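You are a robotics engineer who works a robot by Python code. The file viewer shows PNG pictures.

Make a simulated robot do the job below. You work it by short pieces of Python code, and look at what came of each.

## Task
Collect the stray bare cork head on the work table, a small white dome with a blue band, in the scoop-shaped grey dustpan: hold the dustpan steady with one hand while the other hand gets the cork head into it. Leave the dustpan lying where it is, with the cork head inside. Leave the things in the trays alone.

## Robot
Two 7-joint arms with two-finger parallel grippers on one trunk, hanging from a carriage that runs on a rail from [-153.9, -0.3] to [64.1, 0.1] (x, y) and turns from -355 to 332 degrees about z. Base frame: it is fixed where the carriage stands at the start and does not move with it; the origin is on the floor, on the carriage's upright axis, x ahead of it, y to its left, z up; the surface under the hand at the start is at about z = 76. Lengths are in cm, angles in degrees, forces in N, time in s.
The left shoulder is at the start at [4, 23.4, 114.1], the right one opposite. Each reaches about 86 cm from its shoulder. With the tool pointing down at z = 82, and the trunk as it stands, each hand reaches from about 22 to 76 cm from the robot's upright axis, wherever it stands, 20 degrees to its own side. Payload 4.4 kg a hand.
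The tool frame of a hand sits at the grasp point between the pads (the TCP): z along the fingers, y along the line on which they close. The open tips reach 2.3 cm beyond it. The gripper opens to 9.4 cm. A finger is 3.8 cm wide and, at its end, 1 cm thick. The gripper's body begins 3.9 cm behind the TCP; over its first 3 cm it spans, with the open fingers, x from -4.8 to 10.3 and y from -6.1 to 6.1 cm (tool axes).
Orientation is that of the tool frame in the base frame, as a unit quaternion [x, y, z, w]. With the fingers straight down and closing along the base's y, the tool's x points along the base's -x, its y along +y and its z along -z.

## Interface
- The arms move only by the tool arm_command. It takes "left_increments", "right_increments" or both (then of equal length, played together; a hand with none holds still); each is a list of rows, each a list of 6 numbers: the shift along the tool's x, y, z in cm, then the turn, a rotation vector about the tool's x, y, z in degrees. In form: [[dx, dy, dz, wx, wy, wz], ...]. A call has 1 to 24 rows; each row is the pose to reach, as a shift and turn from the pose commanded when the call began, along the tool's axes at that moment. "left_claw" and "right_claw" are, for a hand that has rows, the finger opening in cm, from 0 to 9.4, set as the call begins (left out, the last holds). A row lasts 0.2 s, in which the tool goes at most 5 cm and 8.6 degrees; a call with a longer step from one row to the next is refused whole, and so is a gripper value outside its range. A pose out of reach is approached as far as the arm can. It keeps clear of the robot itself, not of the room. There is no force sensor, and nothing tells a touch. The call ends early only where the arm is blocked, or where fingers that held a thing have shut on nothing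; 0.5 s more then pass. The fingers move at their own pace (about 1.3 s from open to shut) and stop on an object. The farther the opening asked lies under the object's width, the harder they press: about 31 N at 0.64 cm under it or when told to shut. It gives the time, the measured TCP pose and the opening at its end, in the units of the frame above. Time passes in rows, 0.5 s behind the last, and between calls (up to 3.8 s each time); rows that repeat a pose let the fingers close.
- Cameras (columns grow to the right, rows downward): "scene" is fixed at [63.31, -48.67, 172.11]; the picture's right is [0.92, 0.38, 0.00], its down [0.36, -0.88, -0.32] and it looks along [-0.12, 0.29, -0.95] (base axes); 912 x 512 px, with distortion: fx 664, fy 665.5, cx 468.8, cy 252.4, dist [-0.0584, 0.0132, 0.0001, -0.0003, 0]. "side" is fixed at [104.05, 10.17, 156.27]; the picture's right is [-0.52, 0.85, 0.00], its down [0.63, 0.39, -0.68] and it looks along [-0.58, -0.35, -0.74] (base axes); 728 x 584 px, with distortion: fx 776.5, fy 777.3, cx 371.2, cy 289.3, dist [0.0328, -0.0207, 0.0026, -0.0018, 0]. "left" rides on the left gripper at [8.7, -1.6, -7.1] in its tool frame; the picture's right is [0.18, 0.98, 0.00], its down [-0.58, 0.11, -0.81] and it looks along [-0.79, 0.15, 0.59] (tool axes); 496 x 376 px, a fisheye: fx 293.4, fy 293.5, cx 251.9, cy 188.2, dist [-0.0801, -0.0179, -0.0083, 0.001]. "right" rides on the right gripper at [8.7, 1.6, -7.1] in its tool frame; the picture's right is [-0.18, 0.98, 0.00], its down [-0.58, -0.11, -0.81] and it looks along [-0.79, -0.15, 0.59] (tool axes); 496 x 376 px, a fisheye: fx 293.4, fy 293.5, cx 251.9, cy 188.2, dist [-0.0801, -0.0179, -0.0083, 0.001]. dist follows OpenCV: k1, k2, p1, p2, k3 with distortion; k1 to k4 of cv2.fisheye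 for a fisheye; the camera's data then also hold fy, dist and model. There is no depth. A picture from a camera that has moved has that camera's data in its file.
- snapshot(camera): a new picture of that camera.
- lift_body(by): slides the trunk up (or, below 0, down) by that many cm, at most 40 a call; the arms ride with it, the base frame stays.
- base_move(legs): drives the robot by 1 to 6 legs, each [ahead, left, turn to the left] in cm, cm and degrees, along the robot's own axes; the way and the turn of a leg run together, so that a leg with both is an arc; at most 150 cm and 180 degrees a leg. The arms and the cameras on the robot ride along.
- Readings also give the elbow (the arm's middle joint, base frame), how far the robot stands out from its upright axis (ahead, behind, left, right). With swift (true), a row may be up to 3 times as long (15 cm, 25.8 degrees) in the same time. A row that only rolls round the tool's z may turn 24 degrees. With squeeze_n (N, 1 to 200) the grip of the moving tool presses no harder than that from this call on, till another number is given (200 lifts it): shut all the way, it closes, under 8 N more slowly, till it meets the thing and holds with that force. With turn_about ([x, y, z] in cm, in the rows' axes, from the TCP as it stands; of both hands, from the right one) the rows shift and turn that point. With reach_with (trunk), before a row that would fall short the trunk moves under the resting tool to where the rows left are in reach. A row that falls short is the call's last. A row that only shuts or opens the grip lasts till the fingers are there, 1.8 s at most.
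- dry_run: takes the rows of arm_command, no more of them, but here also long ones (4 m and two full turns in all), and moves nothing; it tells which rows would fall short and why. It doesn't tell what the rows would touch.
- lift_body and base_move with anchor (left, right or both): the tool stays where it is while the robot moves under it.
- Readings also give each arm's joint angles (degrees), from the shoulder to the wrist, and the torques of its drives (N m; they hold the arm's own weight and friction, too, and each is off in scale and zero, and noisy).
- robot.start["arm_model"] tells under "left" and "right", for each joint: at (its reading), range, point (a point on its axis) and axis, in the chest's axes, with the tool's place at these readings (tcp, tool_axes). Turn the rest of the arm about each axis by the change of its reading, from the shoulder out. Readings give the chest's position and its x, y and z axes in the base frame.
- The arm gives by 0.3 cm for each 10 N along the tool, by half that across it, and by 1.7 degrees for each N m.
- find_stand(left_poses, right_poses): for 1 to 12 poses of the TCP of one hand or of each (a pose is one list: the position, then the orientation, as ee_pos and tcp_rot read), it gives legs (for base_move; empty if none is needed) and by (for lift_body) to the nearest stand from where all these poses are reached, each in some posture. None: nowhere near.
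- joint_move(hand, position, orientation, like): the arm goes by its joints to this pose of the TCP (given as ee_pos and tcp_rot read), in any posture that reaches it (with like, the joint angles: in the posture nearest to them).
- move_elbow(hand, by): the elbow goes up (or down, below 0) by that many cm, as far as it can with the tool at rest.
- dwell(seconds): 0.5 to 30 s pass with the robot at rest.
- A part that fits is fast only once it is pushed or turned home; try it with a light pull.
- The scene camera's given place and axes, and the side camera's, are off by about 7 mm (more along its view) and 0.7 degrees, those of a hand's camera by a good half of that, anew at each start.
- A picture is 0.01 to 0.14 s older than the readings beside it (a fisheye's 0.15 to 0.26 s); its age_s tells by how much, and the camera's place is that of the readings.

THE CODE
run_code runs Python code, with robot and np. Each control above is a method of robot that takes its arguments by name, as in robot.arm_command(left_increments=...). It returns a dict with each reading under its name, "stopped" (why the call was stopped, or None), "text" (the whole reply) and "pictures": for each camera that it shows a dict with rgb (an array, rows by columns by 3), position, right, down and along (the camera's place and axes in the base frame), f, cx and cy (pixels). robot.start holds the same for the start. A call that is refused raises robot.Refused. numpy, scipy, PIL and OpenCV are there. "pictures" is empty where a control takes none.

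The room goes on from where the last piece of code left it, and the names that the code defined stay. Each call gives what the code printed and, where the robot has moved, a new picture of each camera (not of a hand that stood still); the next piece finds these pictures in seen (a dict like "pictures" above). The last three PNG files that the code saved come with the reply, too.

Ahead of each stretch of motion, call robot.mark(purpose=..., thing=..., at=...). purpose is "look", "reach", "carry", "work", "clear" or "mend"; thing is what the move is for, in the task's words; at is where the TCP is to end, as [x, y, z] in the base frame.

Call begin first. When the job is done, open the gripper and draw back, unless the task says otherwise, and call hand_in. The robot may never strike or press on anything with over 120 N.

Request:
begin()

```text
The code runs in /workdir/runs/start0.
clock: 0.0
left_ee_pos: [44.83, 2.73, 112.84]
left_tcp_rot: [0.001, 1.0, -0.001, 0.0]
left_gripper_width: 9.42
left_joint angles: [89.1, 17.3, -64.0, 104.1, 95.8, -115.2, 87.9]
left_joint torques: [19.18, 1.07, 8.44, -0.9, 0.16, -0.1, -0.02]
left_elbow: [40.44, 31.87, 115.05]
right_ee_pos: [37.57, -35.48, 107.47]
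right_tcp_rot: [-0.001, 1.0, -0.001, 0.0]
right_gripper_width: 9.42
right_joint angles: [63.0, 69.7, -39.7, 127.2, 97.8, -115.2, 55.2]
right_joint torques: [10.94, 6.27, 6.32, -1.12, 0.05, -0.14, 0.04]
right_elbow: [18.34, -57.88, 109.44]
trunk travel left (down, up): [-27.8, 49.2]
robot x, y, heading: [0.06, -0.13, 0.0]
stands out: [49.8, 9.4, 38.9, 65.9]
chest position: [-0.09, 0.08, 114.12]
chest axes: [[1.0, 0.0, 0.0], [0.0, 1.0, 0.0], [0.0, 0.0, 1.0]]
at 0 s; pictures: scene, right, left, side
```

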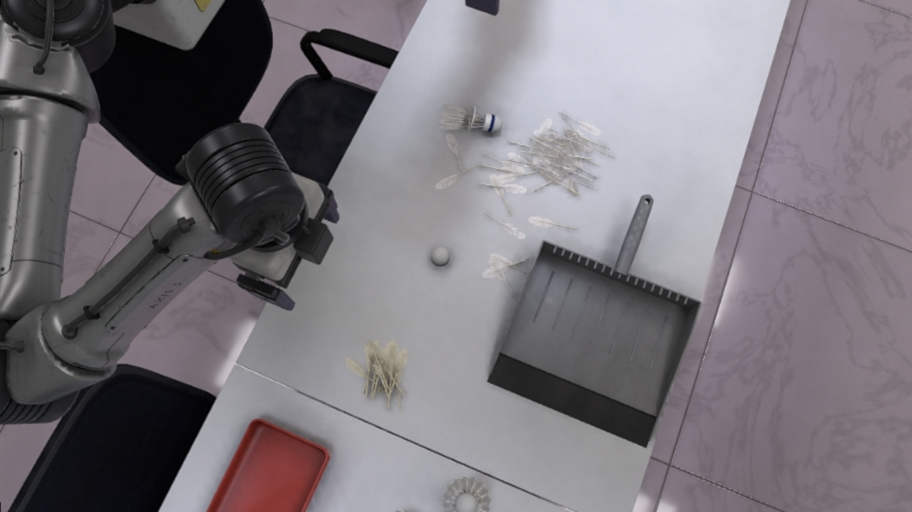

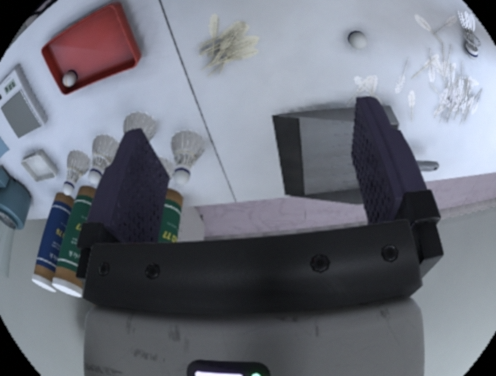

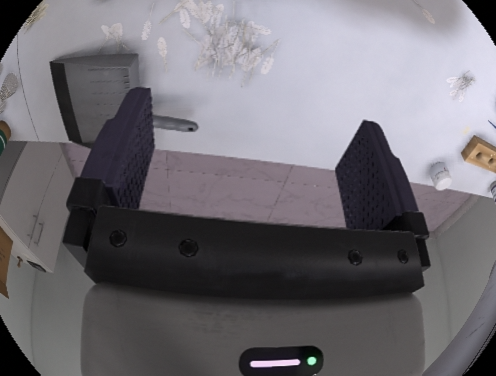

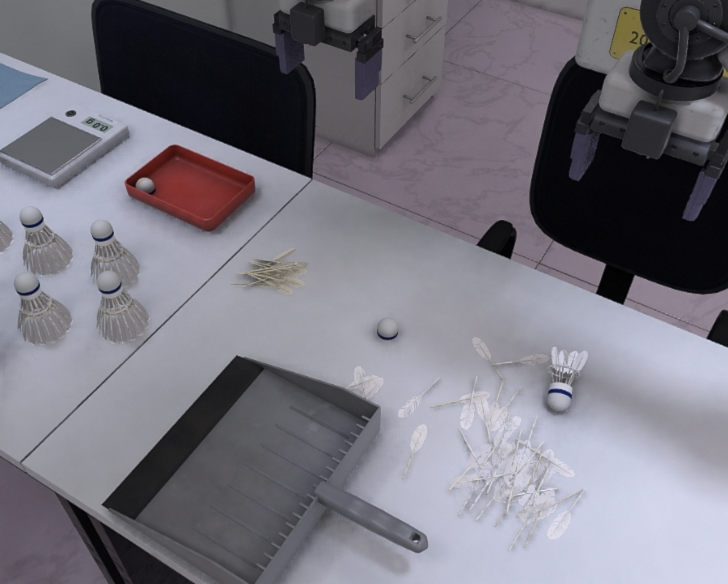

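```python
import cv2, json
from PIL import Image
from scipy.spatial.transform import Rotation as Rot
S=robot.start
print(S.keys())
for k,v in S['pictures'].items():
    print(k,{a:(b if a!='rgb' else b.shape) for a,b in v.items()})
print(S['arm_model'])
def crop(p,box,s,name):
    im=Image.fromarray(np.asarray(p['rgb']).astype(np.uint8)).crop(box)
    im=im.resize((im.width*s,im.height*s),Image.BICUBIC); im.save(name)
P=S['pictures']
crop(P['scene'],(400,170,720,460),4,'a.png')
crop(P['side'],(90,300,450,584),4,'b.png')
crop(P['right'],(248,0,496,220),4,'c.png')
```

```text
dict_keys(['stopped', 'text', 'clock', 'left_ee_pos', 'left_tcp_rot', 'left_gripper_width', 'left_joint angles', 'left_joint torques', 'left_elbow', 'right_ee_pos', 'right_tcp_rot', 'right_gripper_width', 'right_joint angles', 'right_joint torques', 'right_elbow', 'trunk travel left (down, up)', 'robot x, y, heading', 'stands out', 'chest position', 'chest axes', 'pictures', 'arm_model'])
scene {'position': array([ 63.31, -48.67, 172.11]), 'right': array([0.9235, 0.3837, 0.    ]), 'down': array([ 0.3639, -0.876 , -0.3165]), 'along': array([-0.1214,  0.2923, -0.9486]), 'f': 664.0, 'cx': 468.8, 'cy': 252.4, 'fy': 665.5, 'dist': array([-0.0584,  0.0132,  0.0001, -0.0003,  0.    ]), 'model': 'radial', 'age_s': 0.083, 'rgb': (512, 912, 3)}
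right {'position': array([ 28.88, -34.13, 114.65]), 'right': array([ 1.847e-01,  9.828e-01, -6.000e-04]), 'down': array([ 0.5804, -0.1086,  0.807 ]), 'along': array([ 0.7931, -0.1494, -0.5905]), 'f': 293.4, 'cx': 251.9, 'cy': 188.2, 'fy': 293.5, 'dist': array([-0.0801, -0.0179, -0.0083,  0.001 ]), 'model': 'fisheye', 'age_s': 0.205, 'rgb': (376, 496, 3)}
left {'position': array([ 36.11,   1.11, 119.99]), 'right': array([-1.828e-01,  9.831e-01, -5.000e-04]), 'down': array([0.5794, 0.1081, 0.8078]), 'along': array([ 0.7942,  0.1474, -0.5894]), 'f': 293.4, 'cx': 251.9, 'cy': 188.2, 'fy': 293.5, 'dist': array([-0.0801, -0.0179, -0.0083,  0.001 ]), 'model': 'fisheye', 'age_s': 0.181, 'rgb': (376, 496, 3)}
side {'position': array([104.05,  10.17, 156.27]), 'right': array([-0.5232,  0.8522,  0.    ]), 'down': array([ 0.6271,  0.385 , -0.6771]), 'along': array([-0.577 , -0.3543, -0.7359]), 'f': 776.5, 'cx': 371.2, 'cy': 289.3, 'fy': 777.3, 'dist': array([ 0.0328, -0.0207,  0.0026, -0.0018,  0.    ]), 'model': 'radial', 'age_s': 0.077, 'rgb': (584, 728, 3)}
{'left': {'at': [89.12, 17.31, -63.97, 104.1, 95.81, -115.16, 87.89], 'range': [[-66.0, 170.0], [-23.0, 147.0], [-147.0, 147.0], [2.0, 144.0], [-164.0, 164.0], [-115.0, 115.0], [-172.0, 172.0]], 'point': [[4.0, 16.14, 0.0], [4.0, 23.43, 0.0], [14.73, 26.78, -0.16], [40.61, 31.89, 0.81], [44.06, 22.72, 5.53], [44.79, 2.7, 14.94], [44.79, 2.7, 9.44]], 'axis': [[0.0, -1.0, 0.0], [0.0154, 0.0, 0.9999], [-0.9546, -0.2975, 0.0147], [0.1167, -0.419, -0.9005], [-0.0332, 0.9045, -0.4252], [-0.9993, -0.0367, 0.0], [0.0, -0.0001, 1.0]], 'slides': [False, False, False, False, False, False, False], 'tcp': [44.79, 2.7, -1.26], 'tool_axes': [[-1.0, 0.0001, 0.0], [0.0001, 1.0, 0.0001], [0.0, 0.0001, -1.0]]}, 'right': {'at': [62.99, 69.69, -39.69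, 127.2, 97.85, -115.16, 55.16], 'range': [[-66.0, 170.0], [-23.0, 147.0], [-147.0, 147.0], [2.0, 144.0], [-164.0, 164.0], [-115.0, 115.0], [-172.0, 172.0]], 'point': [[4.0, -16.14, 0.0], [4.0, -23.44, 0.0], [7.48, -33.97, -1.77], [18.35, -57.86, -4.61], [26.16, -52.03, 0.2], [37.59, -35.57, 9.61], [37.6, -35.58, 4.11]], 'axis': [[0.0, -1.0, 0.0], [-0.4541, 0.0, -0.8909], [0.3093, -0.9378, -0.1577], [-0.3529, -0.2672, 0.8967], [0.5164, 0.7436, 0.4248], [0.8211, -0.5707, 0.0009], [0.0004, -0.0009, -1.0]], 'slides': [False, False, False, False, False, False, False], 'tcp': [37.6, -35.59, -6.59], 'tool_axes': [[-1.0, -0.0007, -0.0004], [-0.0007, 1.0, -0.0009], [0.0004, -0.0009, -1.0]]}}
at 0 s; pictures: a.png, b.png, c.png
```

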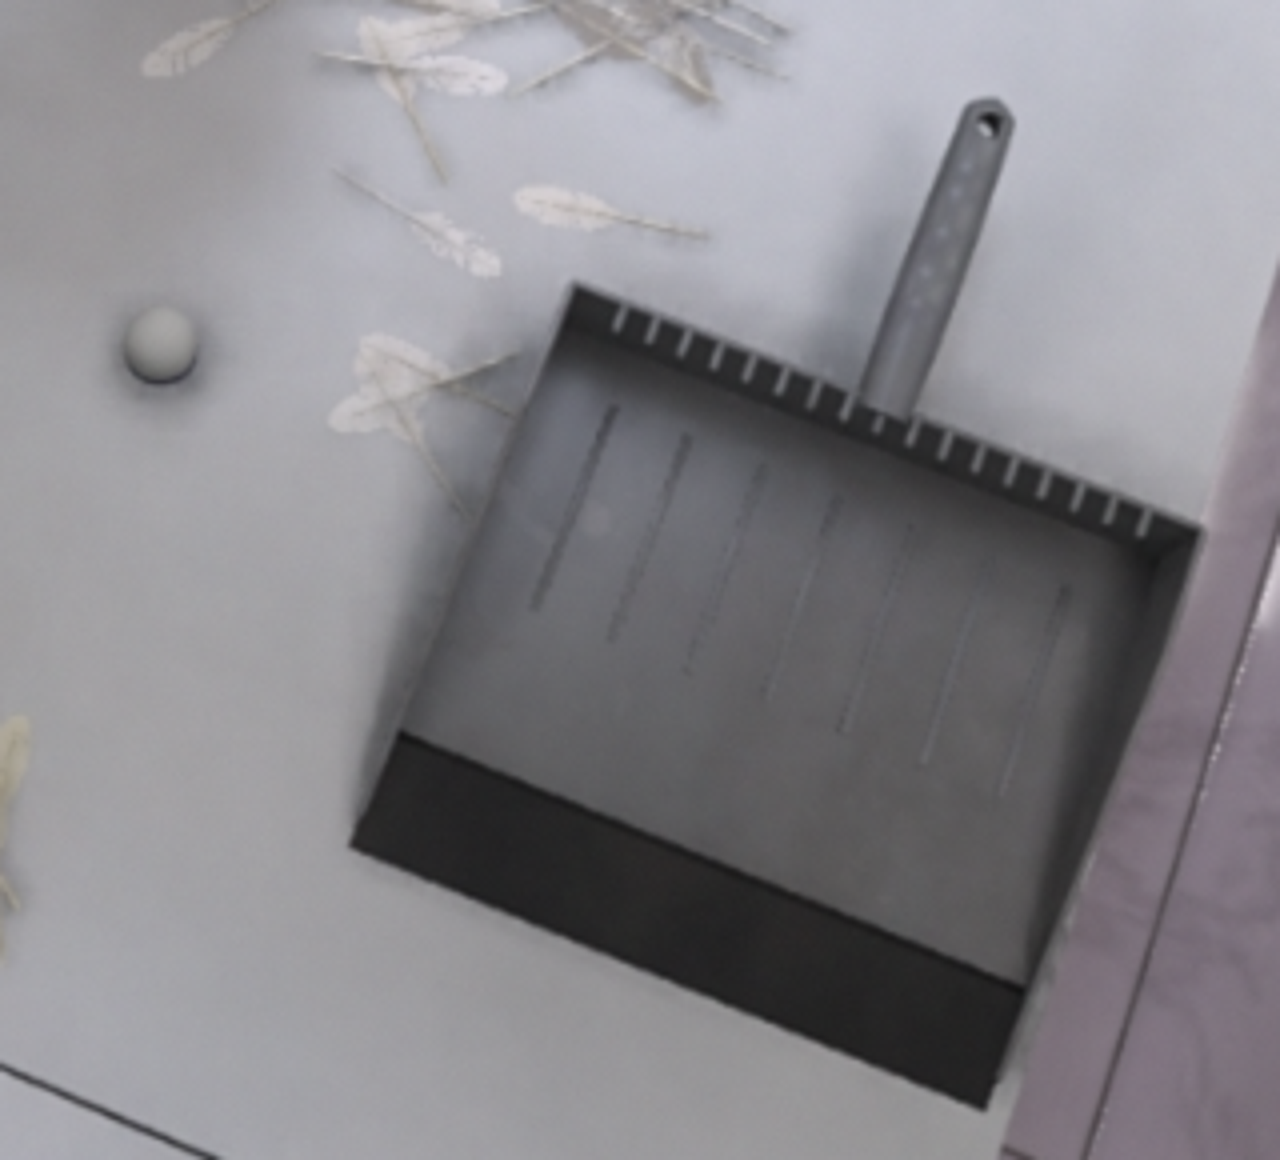

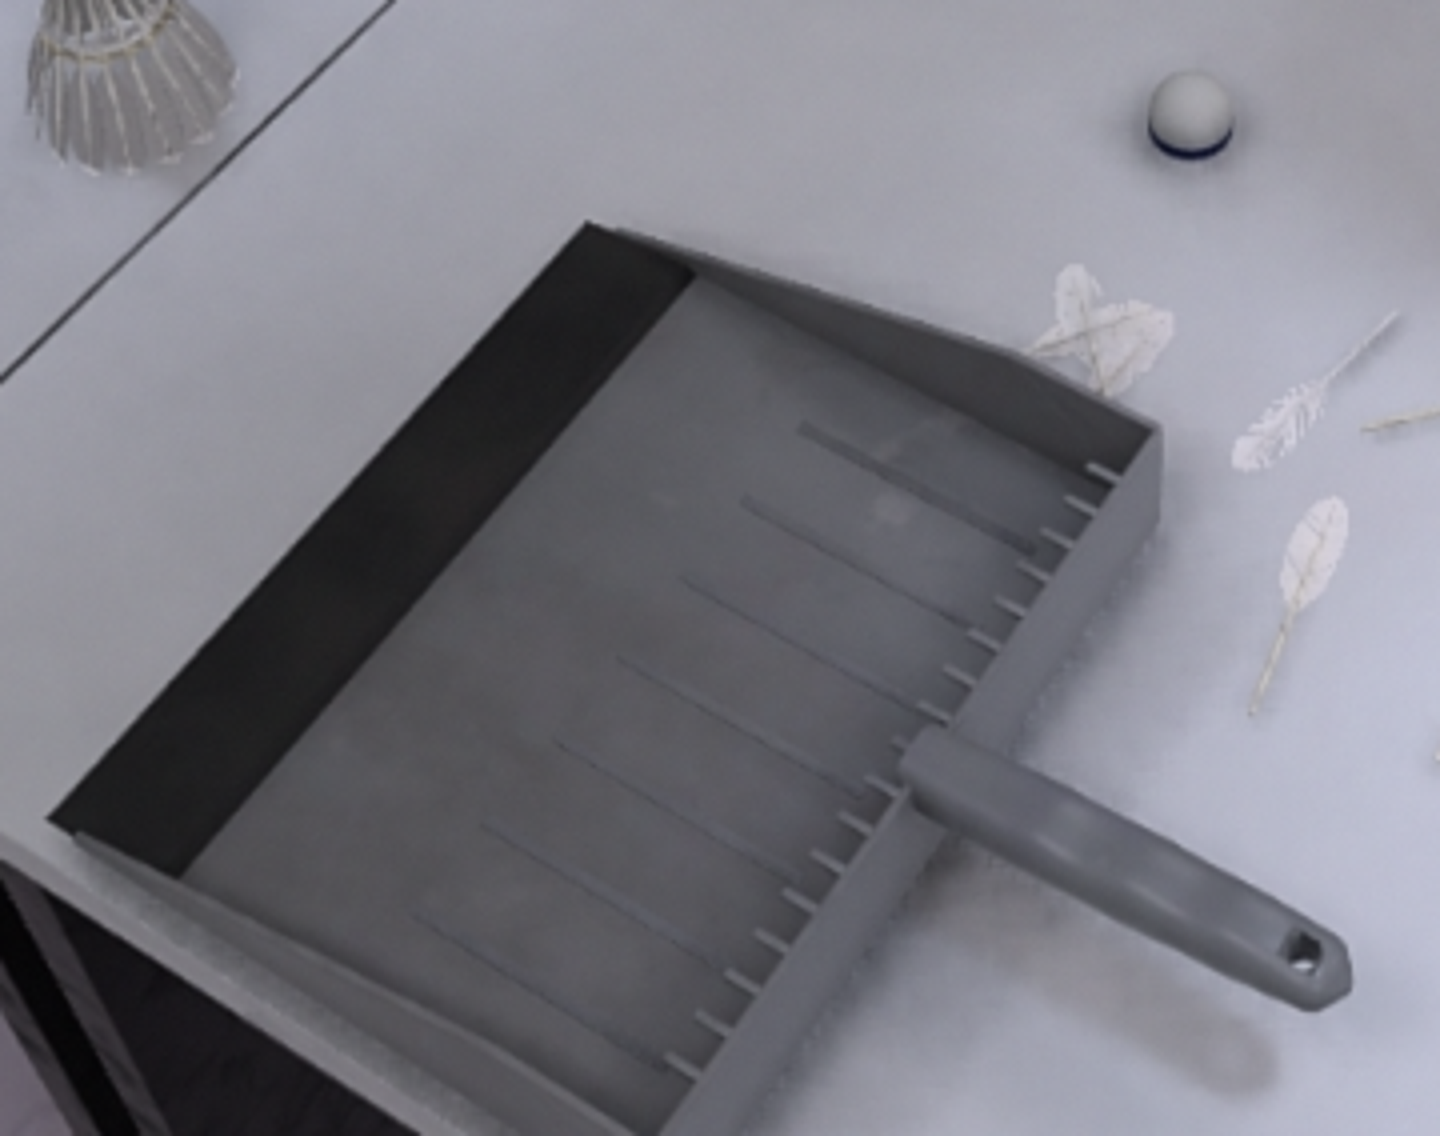

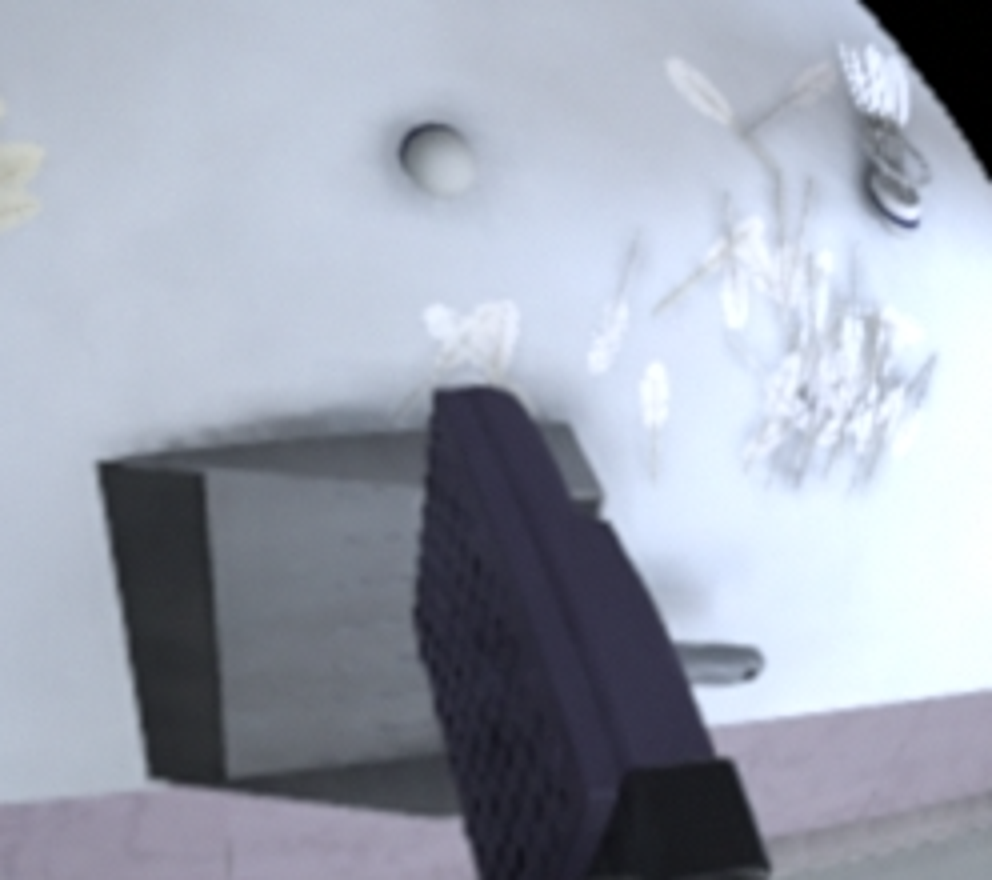

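```python
def Kof(p): return np.array([[p['f'],0,p['cx']],[0,p['fy'],p['cy']],[0,0,1.]])
def Rof(p): return np.array([p['right'],p['down'],p['along']]).T
def ray(p,uv):
    a=np.array([[uv]],float)
    n=(cv2.fisheye.undistortPoints(a,Kof(p),np.array(p['dist'])) if p['model']=='fisheye' else cv2.undistortPoints(a,Kof(p),np.array(p['dist'])))[0,0]
    d=Rof(p)@np.array([n[0],n[1],1]); return np.array(p['position'],float),d/np.linalg.norm(d)
def proj(p,X):
    X=np.atleast_2d(np.array(X,float)); c=(X-p['position'])@Rof(p)
    if p['model']=='fisheye': u=cv2.fisheye.projectPoints(c.reshape(-1,1,3),np.zeros(3),np.zeros(3),Kof(p),np.array(p['dist']))[0]
    else: u=cv2.projectPoints(c.reshape(-1,1,3),np.zeros(3),np.zeros(3),Kof(p),np.array(p['dist']))[0]
    return u.reshape(-1,2)
def onz(p,uv,z):
    o,d=ray(p,uv); return o+d*(z-o[2])/d[2]
def tri(obs):
    A=np.zeros((3,3));b=np.zeros(3);rs=[ray(p,uv) for p,uv in obs]
    for o,d in rs:
        M=np.eye(3)-np.outer(d,d);A+=M;b+=M@o
    X=np.linalg.solve(A,b)
    return X,[round(float(np.linalg.norm(np.cross(X-o,d))),2) for o,d in rs]
def cc(o,s,u): return (o[0]+(u[0]+.5)/s-.5,o[1]+(u[1]+.5)/s-.5)
sc=lambda *u:cc((400,170),4,u); sd=lambda *u:cc((90,300),4,u); rt=lambda *u:cc((248,0),4,u)
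F={'cork':dict(scene=sc(161,342),side=sd(1191,111),right=rt(441,163)),
'lipN':dict(scene=sc(350,846),side=sd(587,221),right=rt(97,462)),
'lipF':dict(scene=sc(986,1111),side=sd(47,820),right=rt(148,777)),
'lipN2':dict(scene=sc(402,732),side=sd(695,273),right=rt(204,474)),
'lipF2':dict(scene=sc(1025,989),side=sd(180,878),right=rt(227,779)),
'backN':dict(scene=sc(574,283),side=sd(1159,426),right=rt(602,499)),
'hole':dict(scene=sc(988,124),side=sd(1302,950),right=rt(749,673)),
'hroot':dict(scene=sc(884,412),side=sd(915,745)),
}
np.set_printoptions(precision=2,suppress=True)
for k,v in F.items():
    print(k,tri([(P[c],u) for c,u in v.items()]),tri([(P[c],u) for c,u in v.items() if c!='right']))
crop(P['left'],(0,0,290,200),4,'a.png')
crop(P['side'],(250,0,728,260),3,'b.png')
crop(P['scene'],(200,0,560,340),4,'c.png')
```

```text
cork (array([ 47.09, -22.04,  77.53]), [0.52, 0.29, 0.38]) (array([ 47.6 , -21.92,  78.48]), [0.09, 0.09])
lipN (array([ 60.63, -36.53,  76.72]), [0.52, 0.35, 0.39]) (array([ 61.02, -36.29,  77.74]), [0.09, 0.09])
lipF (array([ 84.63, -36.62,  76.23]), [0.6, 0.27, 0.45]) (array([ 84.74, -36.26,  77.3 ]), [0.05, 0.05])
lipN2 (array([ 60.97, -32.07,  77.64]), [0.35, 0.14, 0.27]) (array([ 61.18, -31.89,  78.22]), [0.04, 0.04])
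lipF2 (array([ 84.35, -32.08,  77.04]), [0.51, 0.24, 0.39]) (array([ 84.43, -31.8 ,  77.86]), [0.16, 0.16])
backN (array([ 60.7 , -15.34,  81.56]), [0.45, 0.22, 0.36]) (array([ 60.96, -15.22,  82.35]), [0.02, 0.02])
hole (array([72.61, -4.02, 82.4 ]), [0.45, 0.24, 0.36]) (array([72.77, -4.  , 83.24]), [0.05, 0.05])
hroot (array([ 72.79, -15.53,  82.37]), [0.03, 0.03]) (array([ 72.79, -15.53,  82.37]), [0.03, 0.03])
at 0 s; pictures: a.png, b.png, c.png
```

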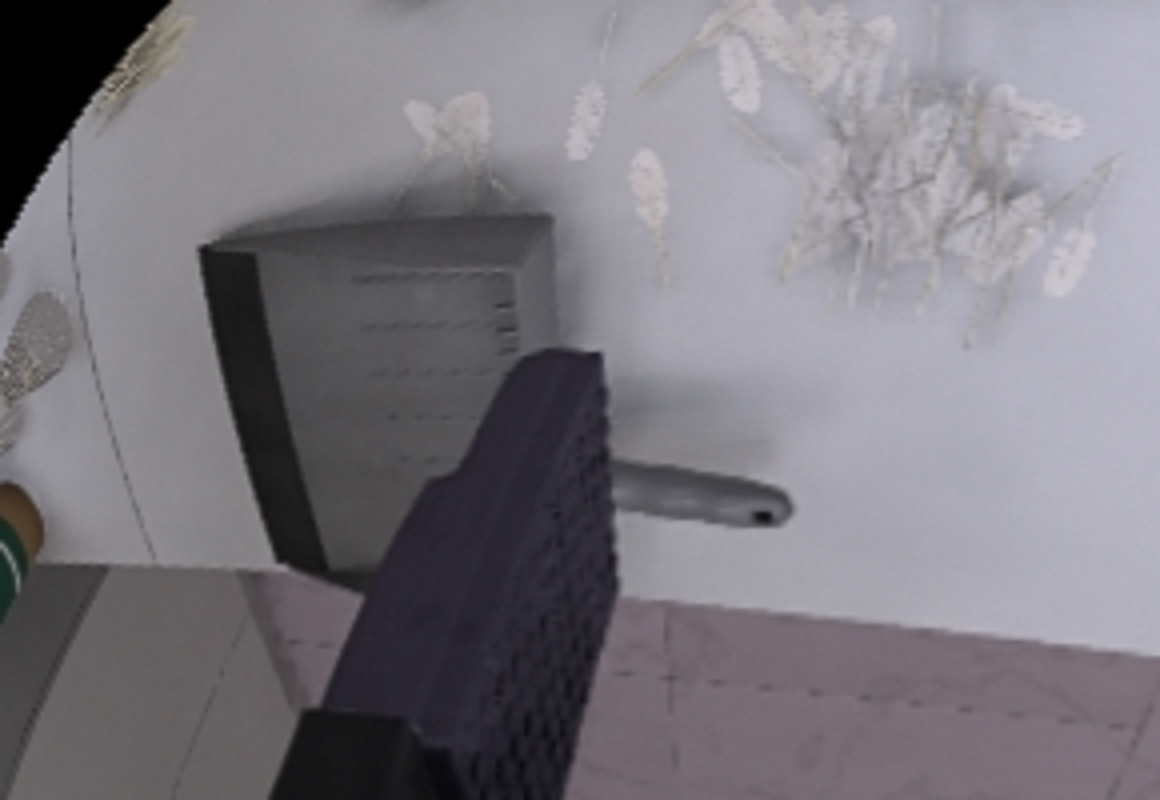

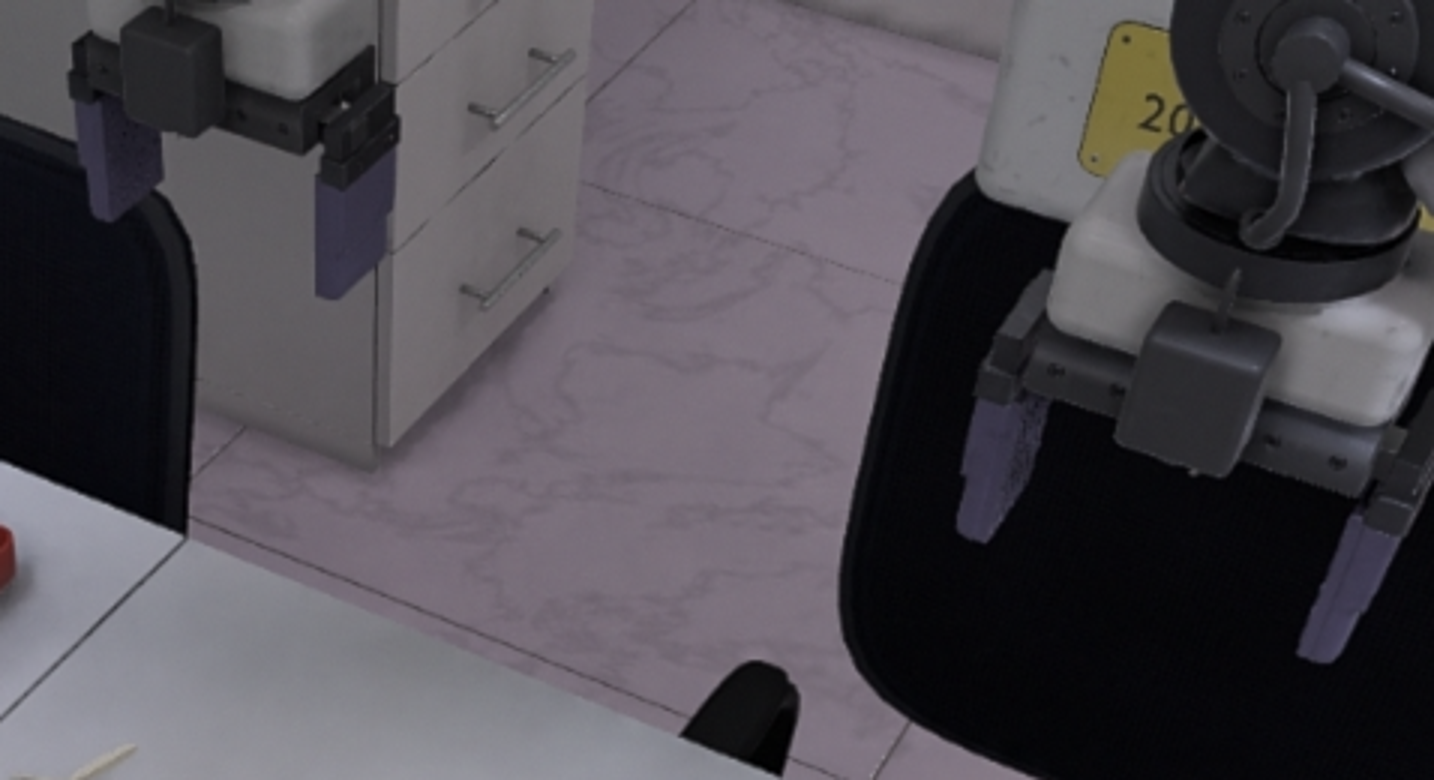

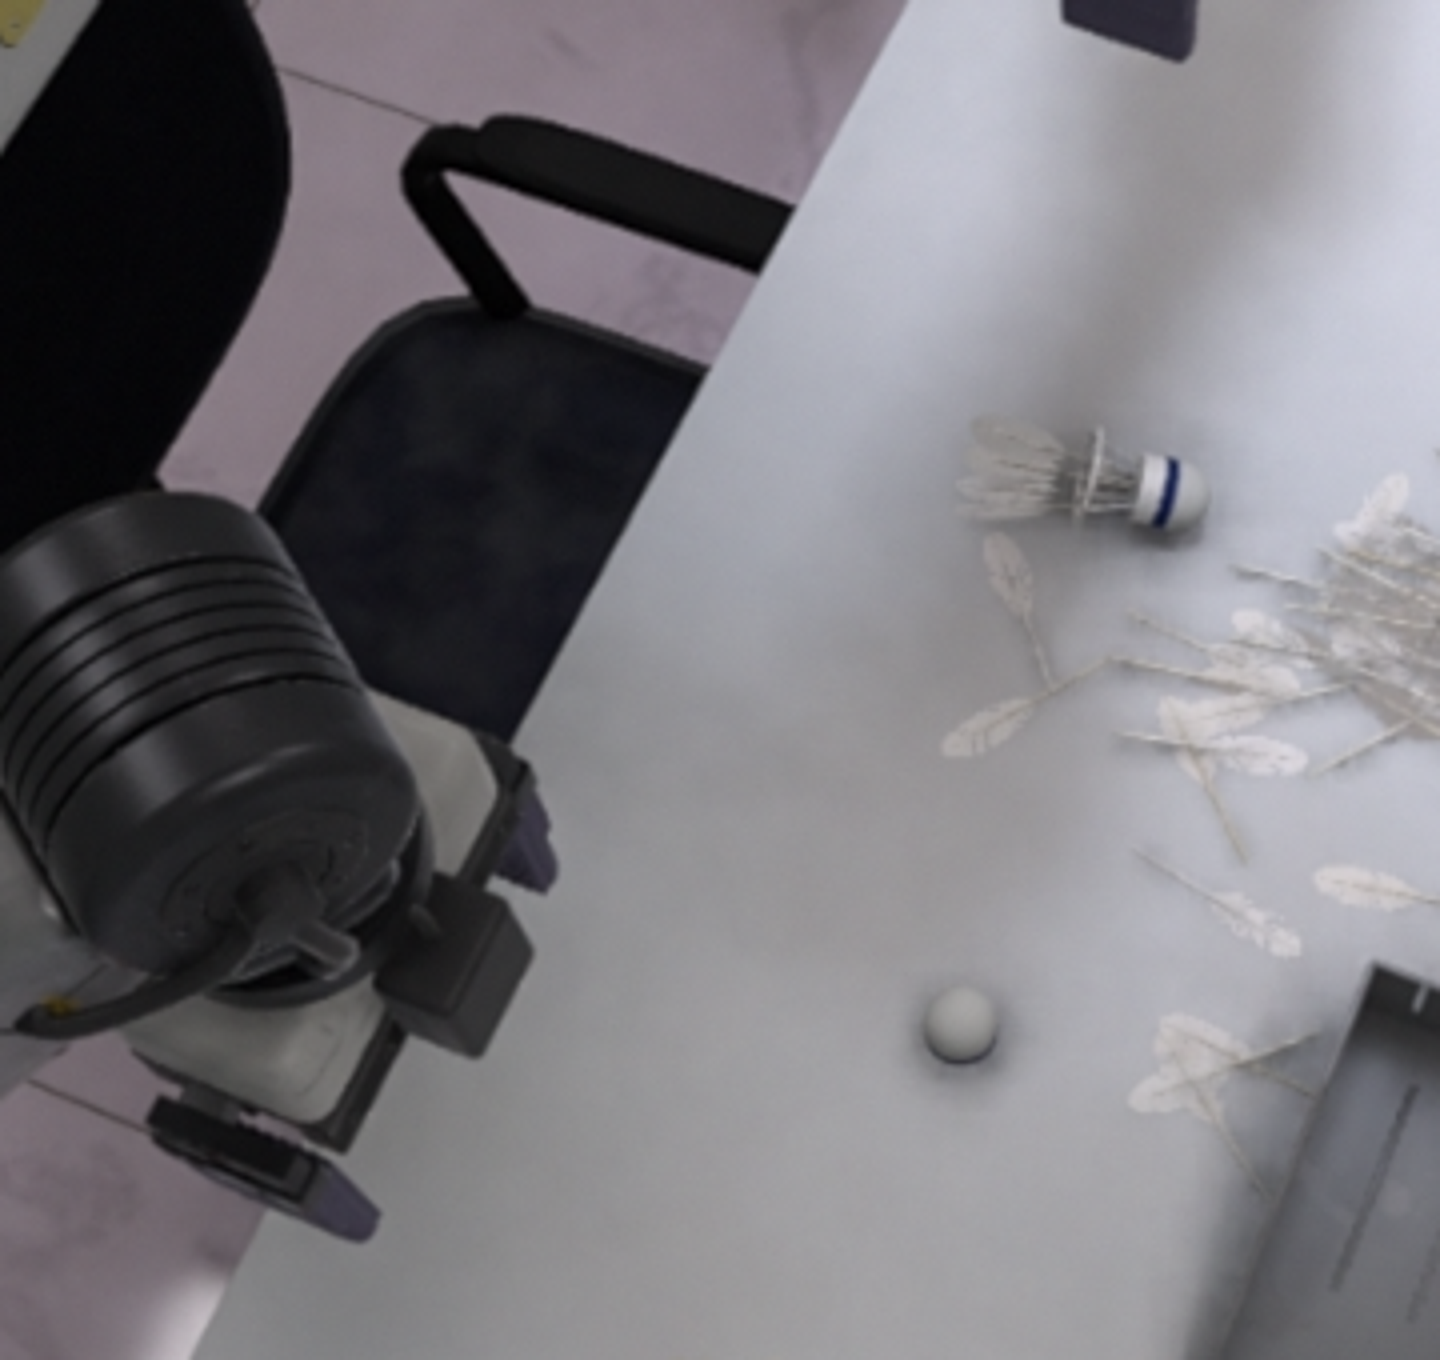

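```python
from scipy.optimize import least_squares
lf=lambda *u:cc((0,0),4,u); sd2=lambda *u:cc((250,0),3,u); sc2=lambda *u:cc((200,0),4,u)
F['lipN']['left']=lf(198,246);F['lipF']['left']=lf(277,561);F['lipN2']['left']=lf(256,254);F['backN']['left']=lf(518,268);F['hole']['left']=lf(764,517)
F['q1']=dict(scene=sc(710,236),side=sd(1252,715),right=rt(655,482),left=lf(668,290))
F['q2']=dict(scene=sc(333,168),side=sd(1399,313),right=rt(639,230),left=lf(615,10))
F['q3']=dict(scene=sc(320,55),side=sd(1362,431),right=rt(654,312),left=lf(636,96))
F['v1']=dict(scene=sc(514,199),side=sd(1336,497),right=rt(655,363),left=lf(644,149))
F['backNb']=dict(side=sd(1160,520),left=lf(553,215),right=rt(568,422))
F['seam']=dict(scene=(235.5,363.5),side=sd2(186,538))
F['rtipR']=dict(scene=sc2(371,1228),side=sd2(103,217))
F['rtipL']=dict(scene=sc2(551,880),side=sd2(328,295))
F['ltipR']=dict(scene=sc2(1187,52),side=sd2(972,538))
def adj(p,d):
    q=dict(p);R=Rof(p);R2=R@Rot.from_rotvec(np.radians(d[3:])).as_matrix()
    q['position']=np.array(p['position'])+R@d[:3];q['right'],q['down'],q['along']=R2.T;return q
PIC={k:(k,P[k]) for k in P}
cams=['scene','side','left','right']
def bundle(F,flat,known={}):
    names=list(F);X0=np.array([tri([(PIC[c][1],u) for c,u in F[k].items()])[0] for k in names])
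    def unpack(x):
        D={c:x[6*i:6*i+6] for i,c in enumerate(cams)};return D,x[24],x[25:].reshape(-1,3)
    def res(x):
        D,zt,X=unpack(x);Q={k:adj(p,D[c]) for k,(c,p) in PIC.items()};r=[]
        for k,Xk in zip(names,X):
            for c,u in F[k].items(): r+=list((proj(Q[c],Xk)[0]-u)/0.6)
            if k in flat: r.append((Xk[2]-zt-flat[k])/0.12)
            if k in known: r+=list((Xk-known[k][0])/known[k][1])
        for c in cams:
            s=1 if c in('scene','side') else .55
            r+=list(D[c]/(s*np.array([.4,.4,.7,.4,.4,.4])))
        r.append((zt-76)/.4)
        return np.array(r)
    o=least_squares(res,np.r_[np.zeros(24),76,X0.ravel()],loss='soft_l1',f_scale=2)
    D,zt,X=unpack(o.x);print('cost',o.cost,len(o.fun),'table',zt)
    for c in cams:print(c,D[c])
    for k,x in zip(names,X):print(k,x)
    return D,zt,dict(zip(names,X))
flat=dict(lipN=.1,lipF=.1,q1=.1,q2=.1,v1=.1,backNb=0,seam=0)
rp=np.array(S['right_ee_pos']);lp=np.array(S['left_ee_pos'])
sg=np.array([.6,.2,.2])
known=dict(rtipR=(rp+[1.3,-5.2,-2.3],sg),rtipL=(rp+[1.3,5.2,-2.3],sg),ltipR=(lp+[1.3,-5.2,-2.3],sg))
D,zt,X=bundle(F,flat,known)
Q={k:adj(p,D[c]) for k,(c,p) in PIC.items()}
def Rz(yaw): return Rot.from_euler('z',yaw,degrees=True)*Rot.from_quat([0,1,0,0])
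def pose(p,R): return list(map(float,p))+list(map(float,R.as_quat()))
print(robot.find_stand(left_poses=[pose([72.6,-8,81],Rz(-90)),pose([72.6,-8,95],Rz(-90))],right_poses=[pose([47,-22,78.6],Rz(0)),pose([70,-26,79],Rz(0)),pose([70,-26,92],Rz(0))]))
crop(P['side'],(0,0,364,292),3,'a.png')
crop(P['scene'],(0,250,400,512),3,'b.png')
crop(P['side'],(450,0,728,380),3,'c.png')
```

```text
cost 230.54098798423766 151 table 75.82896350892774
scene [-0.39 -0.14  0.12 -0.07 -0.17 -0.1 ]
side [-0.09  0.1  -0.11 -0.22  0.47  0.04]
left [-0.06  0.17 -0.3  -0.1  -0.07  0.03]
right [ 0.2  -0.32 -0.33  0.05  0.26 -0.2 ]
cork [ 46.58 -21.66  76.76]
lipN [ 60.26 -36.27  76.04]
lipF [ 84.38 -36.27  75.85]
lipN2 [ 60.62 -31.72  76.95]
lipF2 [ 84.05 -31.7   76.52]
backN [ 60.23 -14.88  80.84]
hole [72.24 -3.53 81.79]
hroot [ 72.28 -15.24  80.97]
q1 [64.27 -9.25 75.83]
q2 [ 49.75 -12.26  75.92]
q3 [ 53.99 -11.07  75.87]
v1 [ 56.73 -10.66  75.92]
backNb [ 60.17 -14.8   75.89]
seam [ 25.53 -48.11  75.83]
rtipR [ 39.57 -40.75 105.21]
rtipL [ 39.6  -30.27 105.27]
ltipR [ 46.77  -2.54 110.42]
{'stopped': None, 'text': 'legs: [[22.33, 0.04, 0.0], [0.0, 0.0, -15.0]]\nby: 0.0', 'legs': [[22.33, 0.04, 0.0], [0.0, 0.0, -15.0]], 'by': 0.0, 'pictures': {}}
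at 0 s; pictures: scene, side, a.png, b.png, c.png
```

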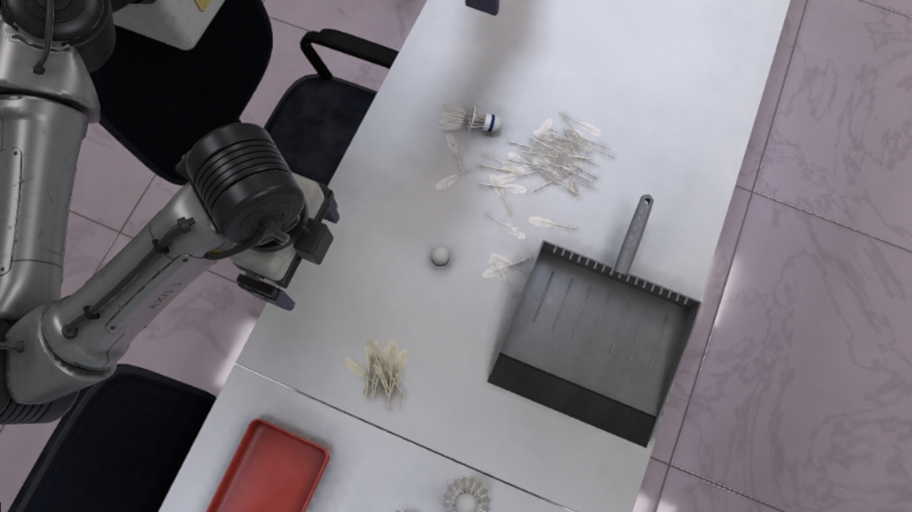

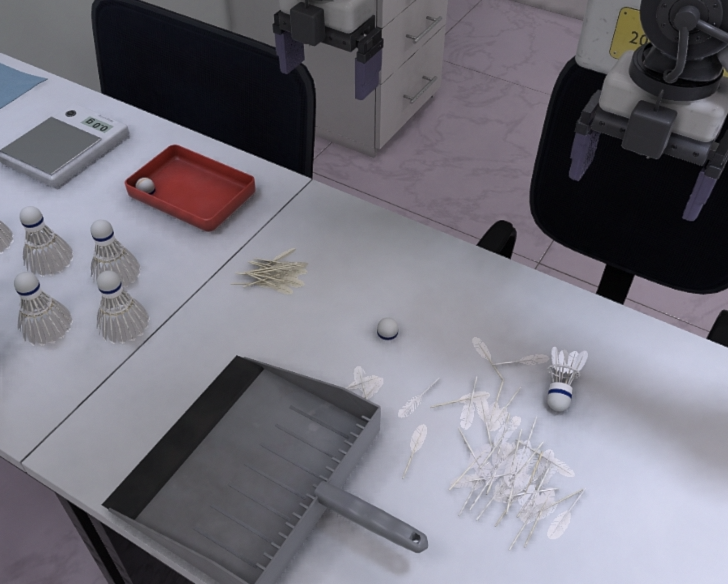

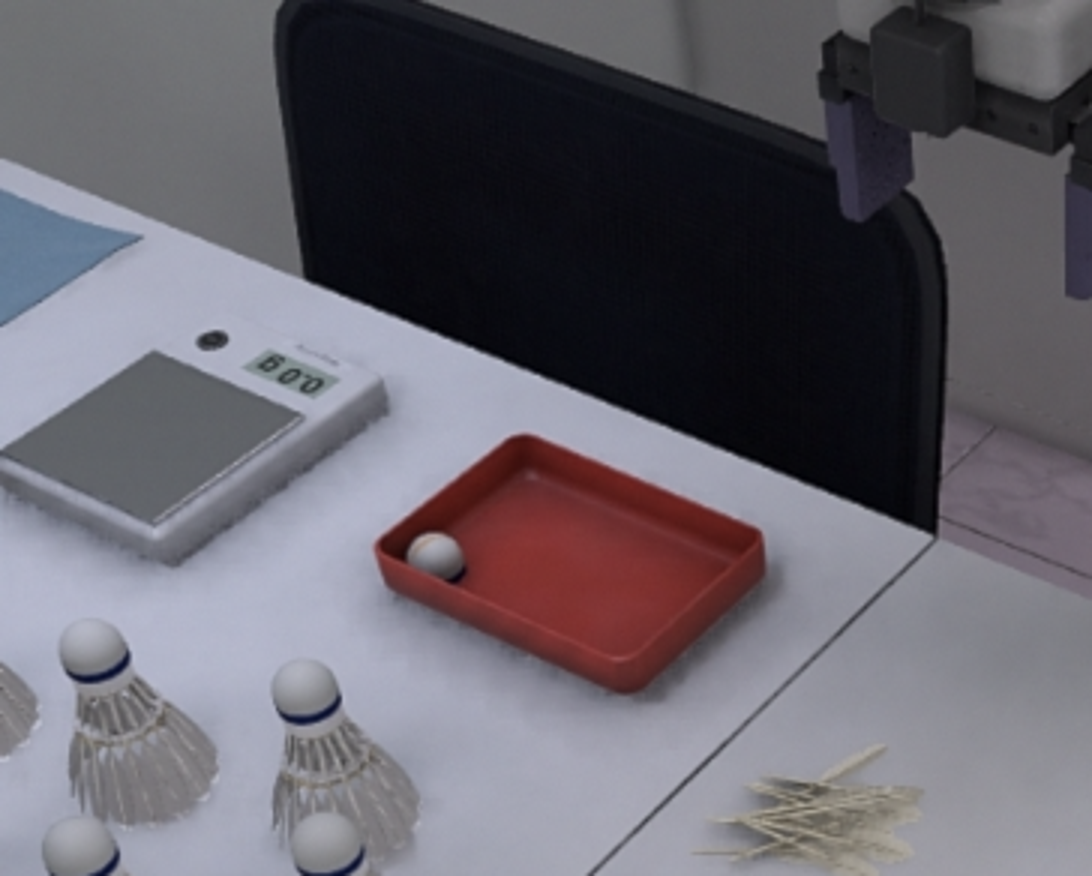

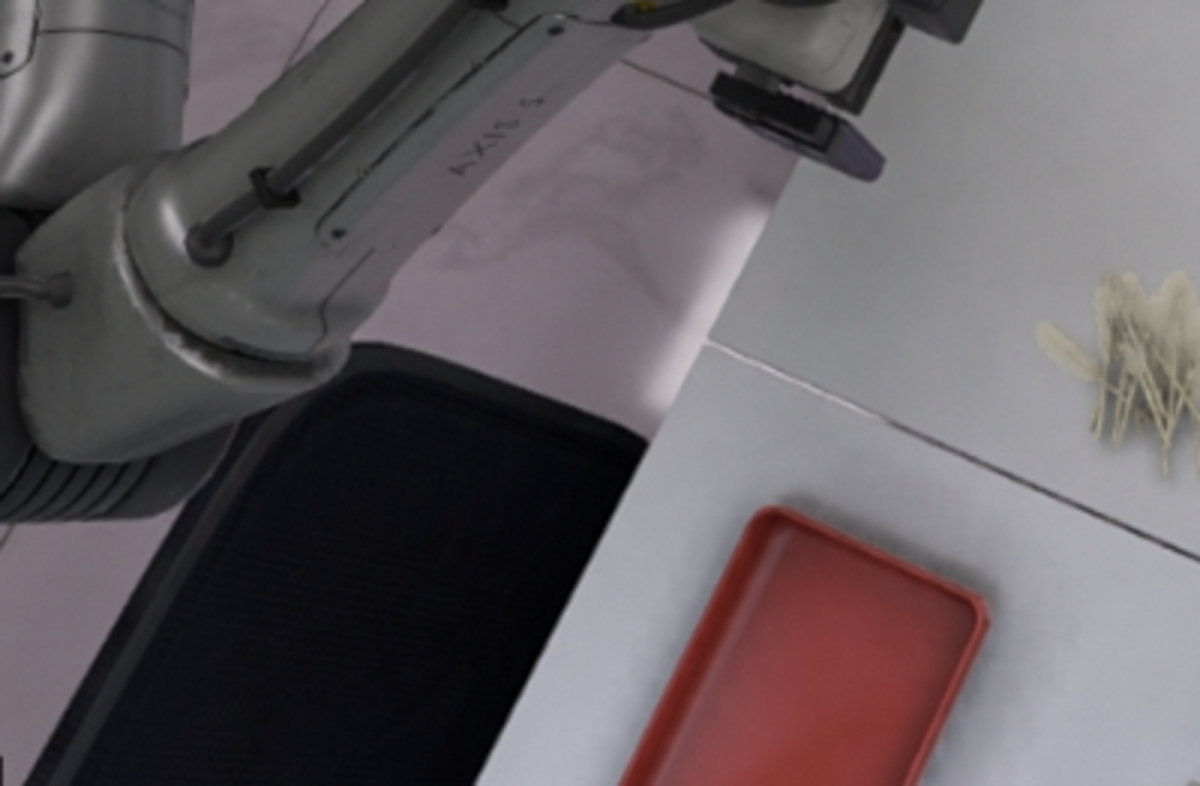

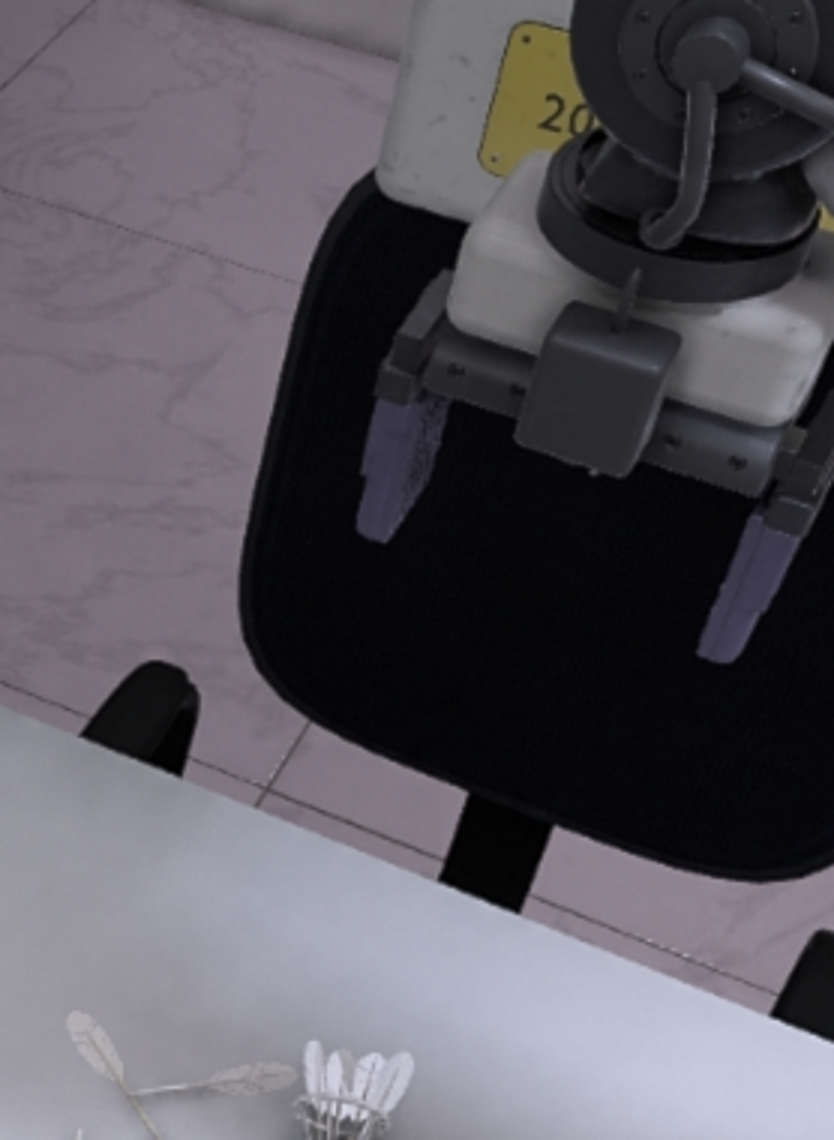

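```python
F.pop('q3')
known=dict(rtipR=(rp+[1.8,-5.2,-2.3],sg),rtipL=(rp+[1.8,5.2,-2.3],sg),ltipR=(lp+[1.8,-5.2,-2.3],sg))
D,zt,X=bundle(F,flat,known)
Q={k:adj(p,D[c]) for k,(c,p) in PIC.items()}
print('chair2 top',tri([(Q['scene'],(116,370)),(Q['side'],(306,68))]))
print('trunk bottom',tri([(Q['scene'],(187,48)),(Q['side'],(578,66))]))
print('cork dia',np.linalg.norm(onz(Q['side'],sd(1148,120),76.8)-onz(Q['side'],sd(1234,120),76.8)))
print('handle w',onz(Q['scene'],sc(906,265),80.5),onz(Q['scene'],sc(965,287),80.5))
for u in [(535,607),(610,640),(685,672),(765,700),(840,735),(615,405)]: print('rib',onz(Q['scene'],sc(*u),76.2))
def row(p0,R0,p,R): return list(map(float,np.r_[R0.inv().apply(np.array(p,float)-p0),(R0.inv()*R).as_rotvec(degrees=True)]))
for dx in (14,18,22):
    o=np.array([dx,0,0])
    print(dx,robot.dry_run(left_increments=[row(lp,Rz(0),np.array(p)-o,Rz(-90)) for p in ([72.3,-8,90],[72.3,-8,80.5])])['text'])
    print(dx,robot.dry_run(right_increments=[row(rp,Rz(0),np.array(p)-o,Rz(y)) for p,y in (([46.6,-21.7,88],30),([46.6,-21.7,78.5],30),([46.6,-21.7,88],30),([70.9,-25,88],60),([70.9,-25,78.7],60))])['text'])
```

```text
cost 24.213981175758285 143 table 75.85904694215346
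scene [-0.22 -0.06  0.07 -0.03 -0.23 -0.1 ]
side [-0.06  0.14 -0.1  -0.22  0.42  0.09]
left [-0.1   0.21 -0.2  -0.12 -0.09  0.02]
right [ 0.21 -0.26 -0.27  0.03  0.26 -0.18]
cork [ 46.67 -21.67  76.78]
lipN [ 60.35 -36.28  76.07]
lipF [ 84.45 -36.28  75.89]
lipN2 [ 60.71 -31.73  76.98]
lipF2 [ 84.12 -31.71  76.56]
backN [ 60.33 -14.89  80.87]
hole [72.33 -3.55 81.83]
hroot [ 72.36 -15.25  81.  ]
q1 [64.36 -9.27 75.87]
q2 [ 49.84 -12.27  75.95]
v1 [ 56.83 -10.68  75.95]
backNb [ 60.28 -14.82  75.92]
seam [ 25.61 -48.13  75.84]
rtipR [ 39.65 -40.75 105.2 ]
rtipL [ 39.69 -30.27 105.26]
ltipR [ 46.88  -2.53 110.42]
chair2 top (array([ 16.62, -54.82,  88.91]), [0.27, 0.27])
trunk bottom (array([  7.83, -14.29,  98.06]), [0.25, 0.25])
cork dia 2.8443183419704243
handle w [71.36 -9.4  80.5 ] [73.64 -9.37 80.5 ]
rib [ 63.35 -25.54  76.2 ]
rib [ 66.33 -25.63  76.2 ]
rib [ 69.29 -25.68  76.2 ]
rib [ 72.34 -25.53  76.2 ]
rib [ 75.3  -25.69  76.2 ]
rib [ 63.36 -17.14  76.2 ]
14 every row is in reach
14 every row is in reach
18 every row is in reach
18 right hand would fall short: row 1, 2, 3 (row 1: joint 4 at its end (1 is at the shoulder); short by 8.4 cm and 10.0 degrees; another posture of the arm reaches the last pose; with reach_with the robot looks for a place from which the rows are in reach)
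22 every row is in reach
22 right hand would fall short: row 1, 2, 3, 4 (row 1: joint 4 at its end (1 is at the shoulder); short by 14.1 cm and 15.0 degrees; another posture of the arm reaches the last pose; with reach_with the robot looks for a place from which the rows are in reach)
at 0 s; pictures: scene, side
```

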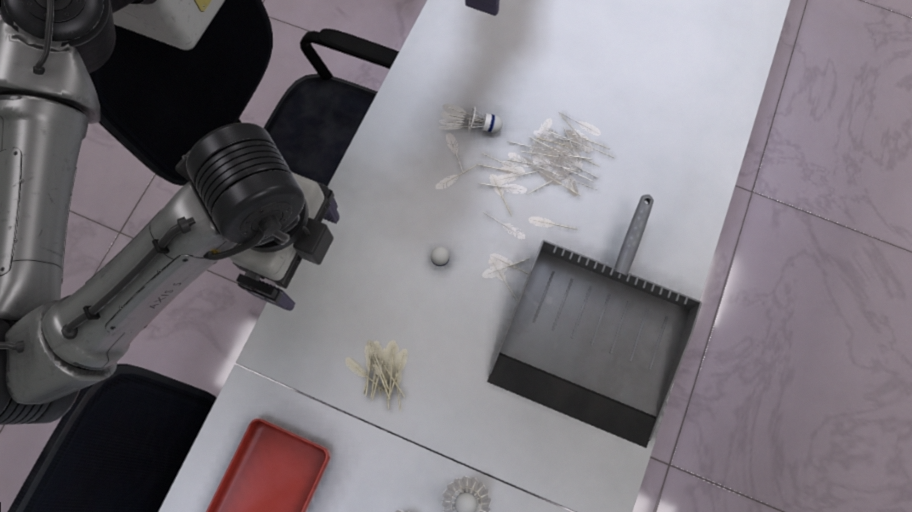

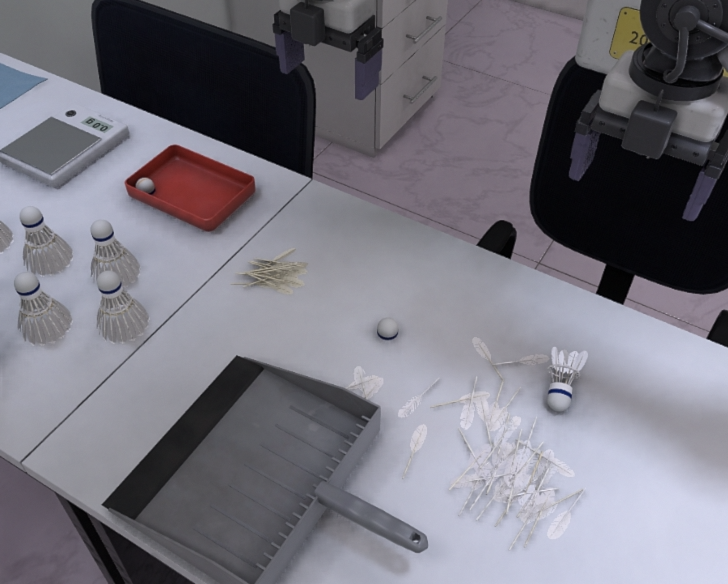

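```python
o=np.array([12.5,0,0])
t1=robot.dry_run(left_increments=[row(lp,Rz(0),np.array(p)-o,Rz(-90)) for p in ([73,-8.3,88],[73,-8.3,80.5])])['text']
t2=robot.dry_run(right_increments=[row(rp,Rz(0),np.array(p)-o,Rz(0)) for p in ([46.6,-21.7,86],[46.6,-21.7,78.5],[48,-21.7,87],[70.9,-25,88],[70.9,-25,78.7])])['text']
print(t1,t2)
assert t1==t2=='every row is in reach'
robot.mark(purpose='reach',thing='dustpan',at=[72.4,-8.3,81.0])
r=robot.base_move(legs=[[12.5,0,0]])
print(r['text'])
def cur(r,h): return np.array(r[h+'_ee_pos'],float),Rot.from_quat(r[h+'_tcp_rot'])
from math import comb
def path(p0,R0,ctrl,R1,n,rot_end=1.0):
    C=np.array([p0]+list(ctrl),float);m=len(C)-1
    t=np.linspace(0,1,400);B=sum(comb(m,i)*(t**i*(1-t)**(m-i))[:,None]*C[i] for i in range(m+1))
    s=np.r_[0,np.cumsum(np.linalg.norm(np.diff(B,axis=0),axis=1))];s/=max(s[-1],1e-9)
    rv=(R0.inv()*R1).as_rotvec();rows=[]
    for k in range(1,n+1):
        u=k/n;e=u*u*(3-2*u);p=np.array([np.interp(e,s,B[:,j]) for j in range(3)])
        w=min(1,u/rot_end);w=w*w*(3-2*w)
        rows.append(row(p0,R0,p,R0*Rot.from_rotvec(rv*w)))
    return rows
L=path(*cur(r,'left'),[[72.4,-8.3,102],[72.4,-8.3,88]],Rz(-90),18)
Rr=path(*cur(r,'right'),[[46.7,-21.7,93],[46.7,-21.7,85]],Rz(0),18)
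print(robot.dry_run(left_increments=L,right_increments=Rr)['text'])
```

```text
every row is in reach every row is in reach
clock: 1.6
left_ee_pos: [57.29, 2.68, 112.93]
left_tcp_rot: [0.001, 1.0, -0.001, 0.001]
left_gripper_width: 9.42
left_joint angles: [89.1, 17.3, -64.0, 104.1, 95.8, -115.2, 87.9]
left_joint torques: [19.54, 0.76, 8.62, -1.34, 0.13, -0.12, -0.09]
left_elbow: [53.12, 32.08, 114.95]
right_ee_pos: [50.23, -35.53, 107.72]
right_tcp_rot: [-0.001, 1.0, -0.001, 0.001]
right_gripper_width: 9.42
right_joint angles: [63.0, 69.7, -39.7, 127.2, 97.8, -115.2, 55.2]
right_joint torques: [10.66, 5.95, 6.1, -1.23, 0.05, -0.21, 0.03]
right_elbow: [30.69, -57.52, 109.61]
trunk travel left (down, up): [-27.8, 49.2]
robot x, y, heading: [12.3, 0.15, -0.1]
stands out: [49.9, 9.4, 38.9, 65.9]
chest position: [12.61, -0.03, 114.12]
chest axes: [[1.0, 0.0001, 0.0008], [-0.0001, 1.0, 0.0], [-0.0008, 0.0, 1.0]]
every row is in reach
at 2 s; pictures: scene, right, left, side
```

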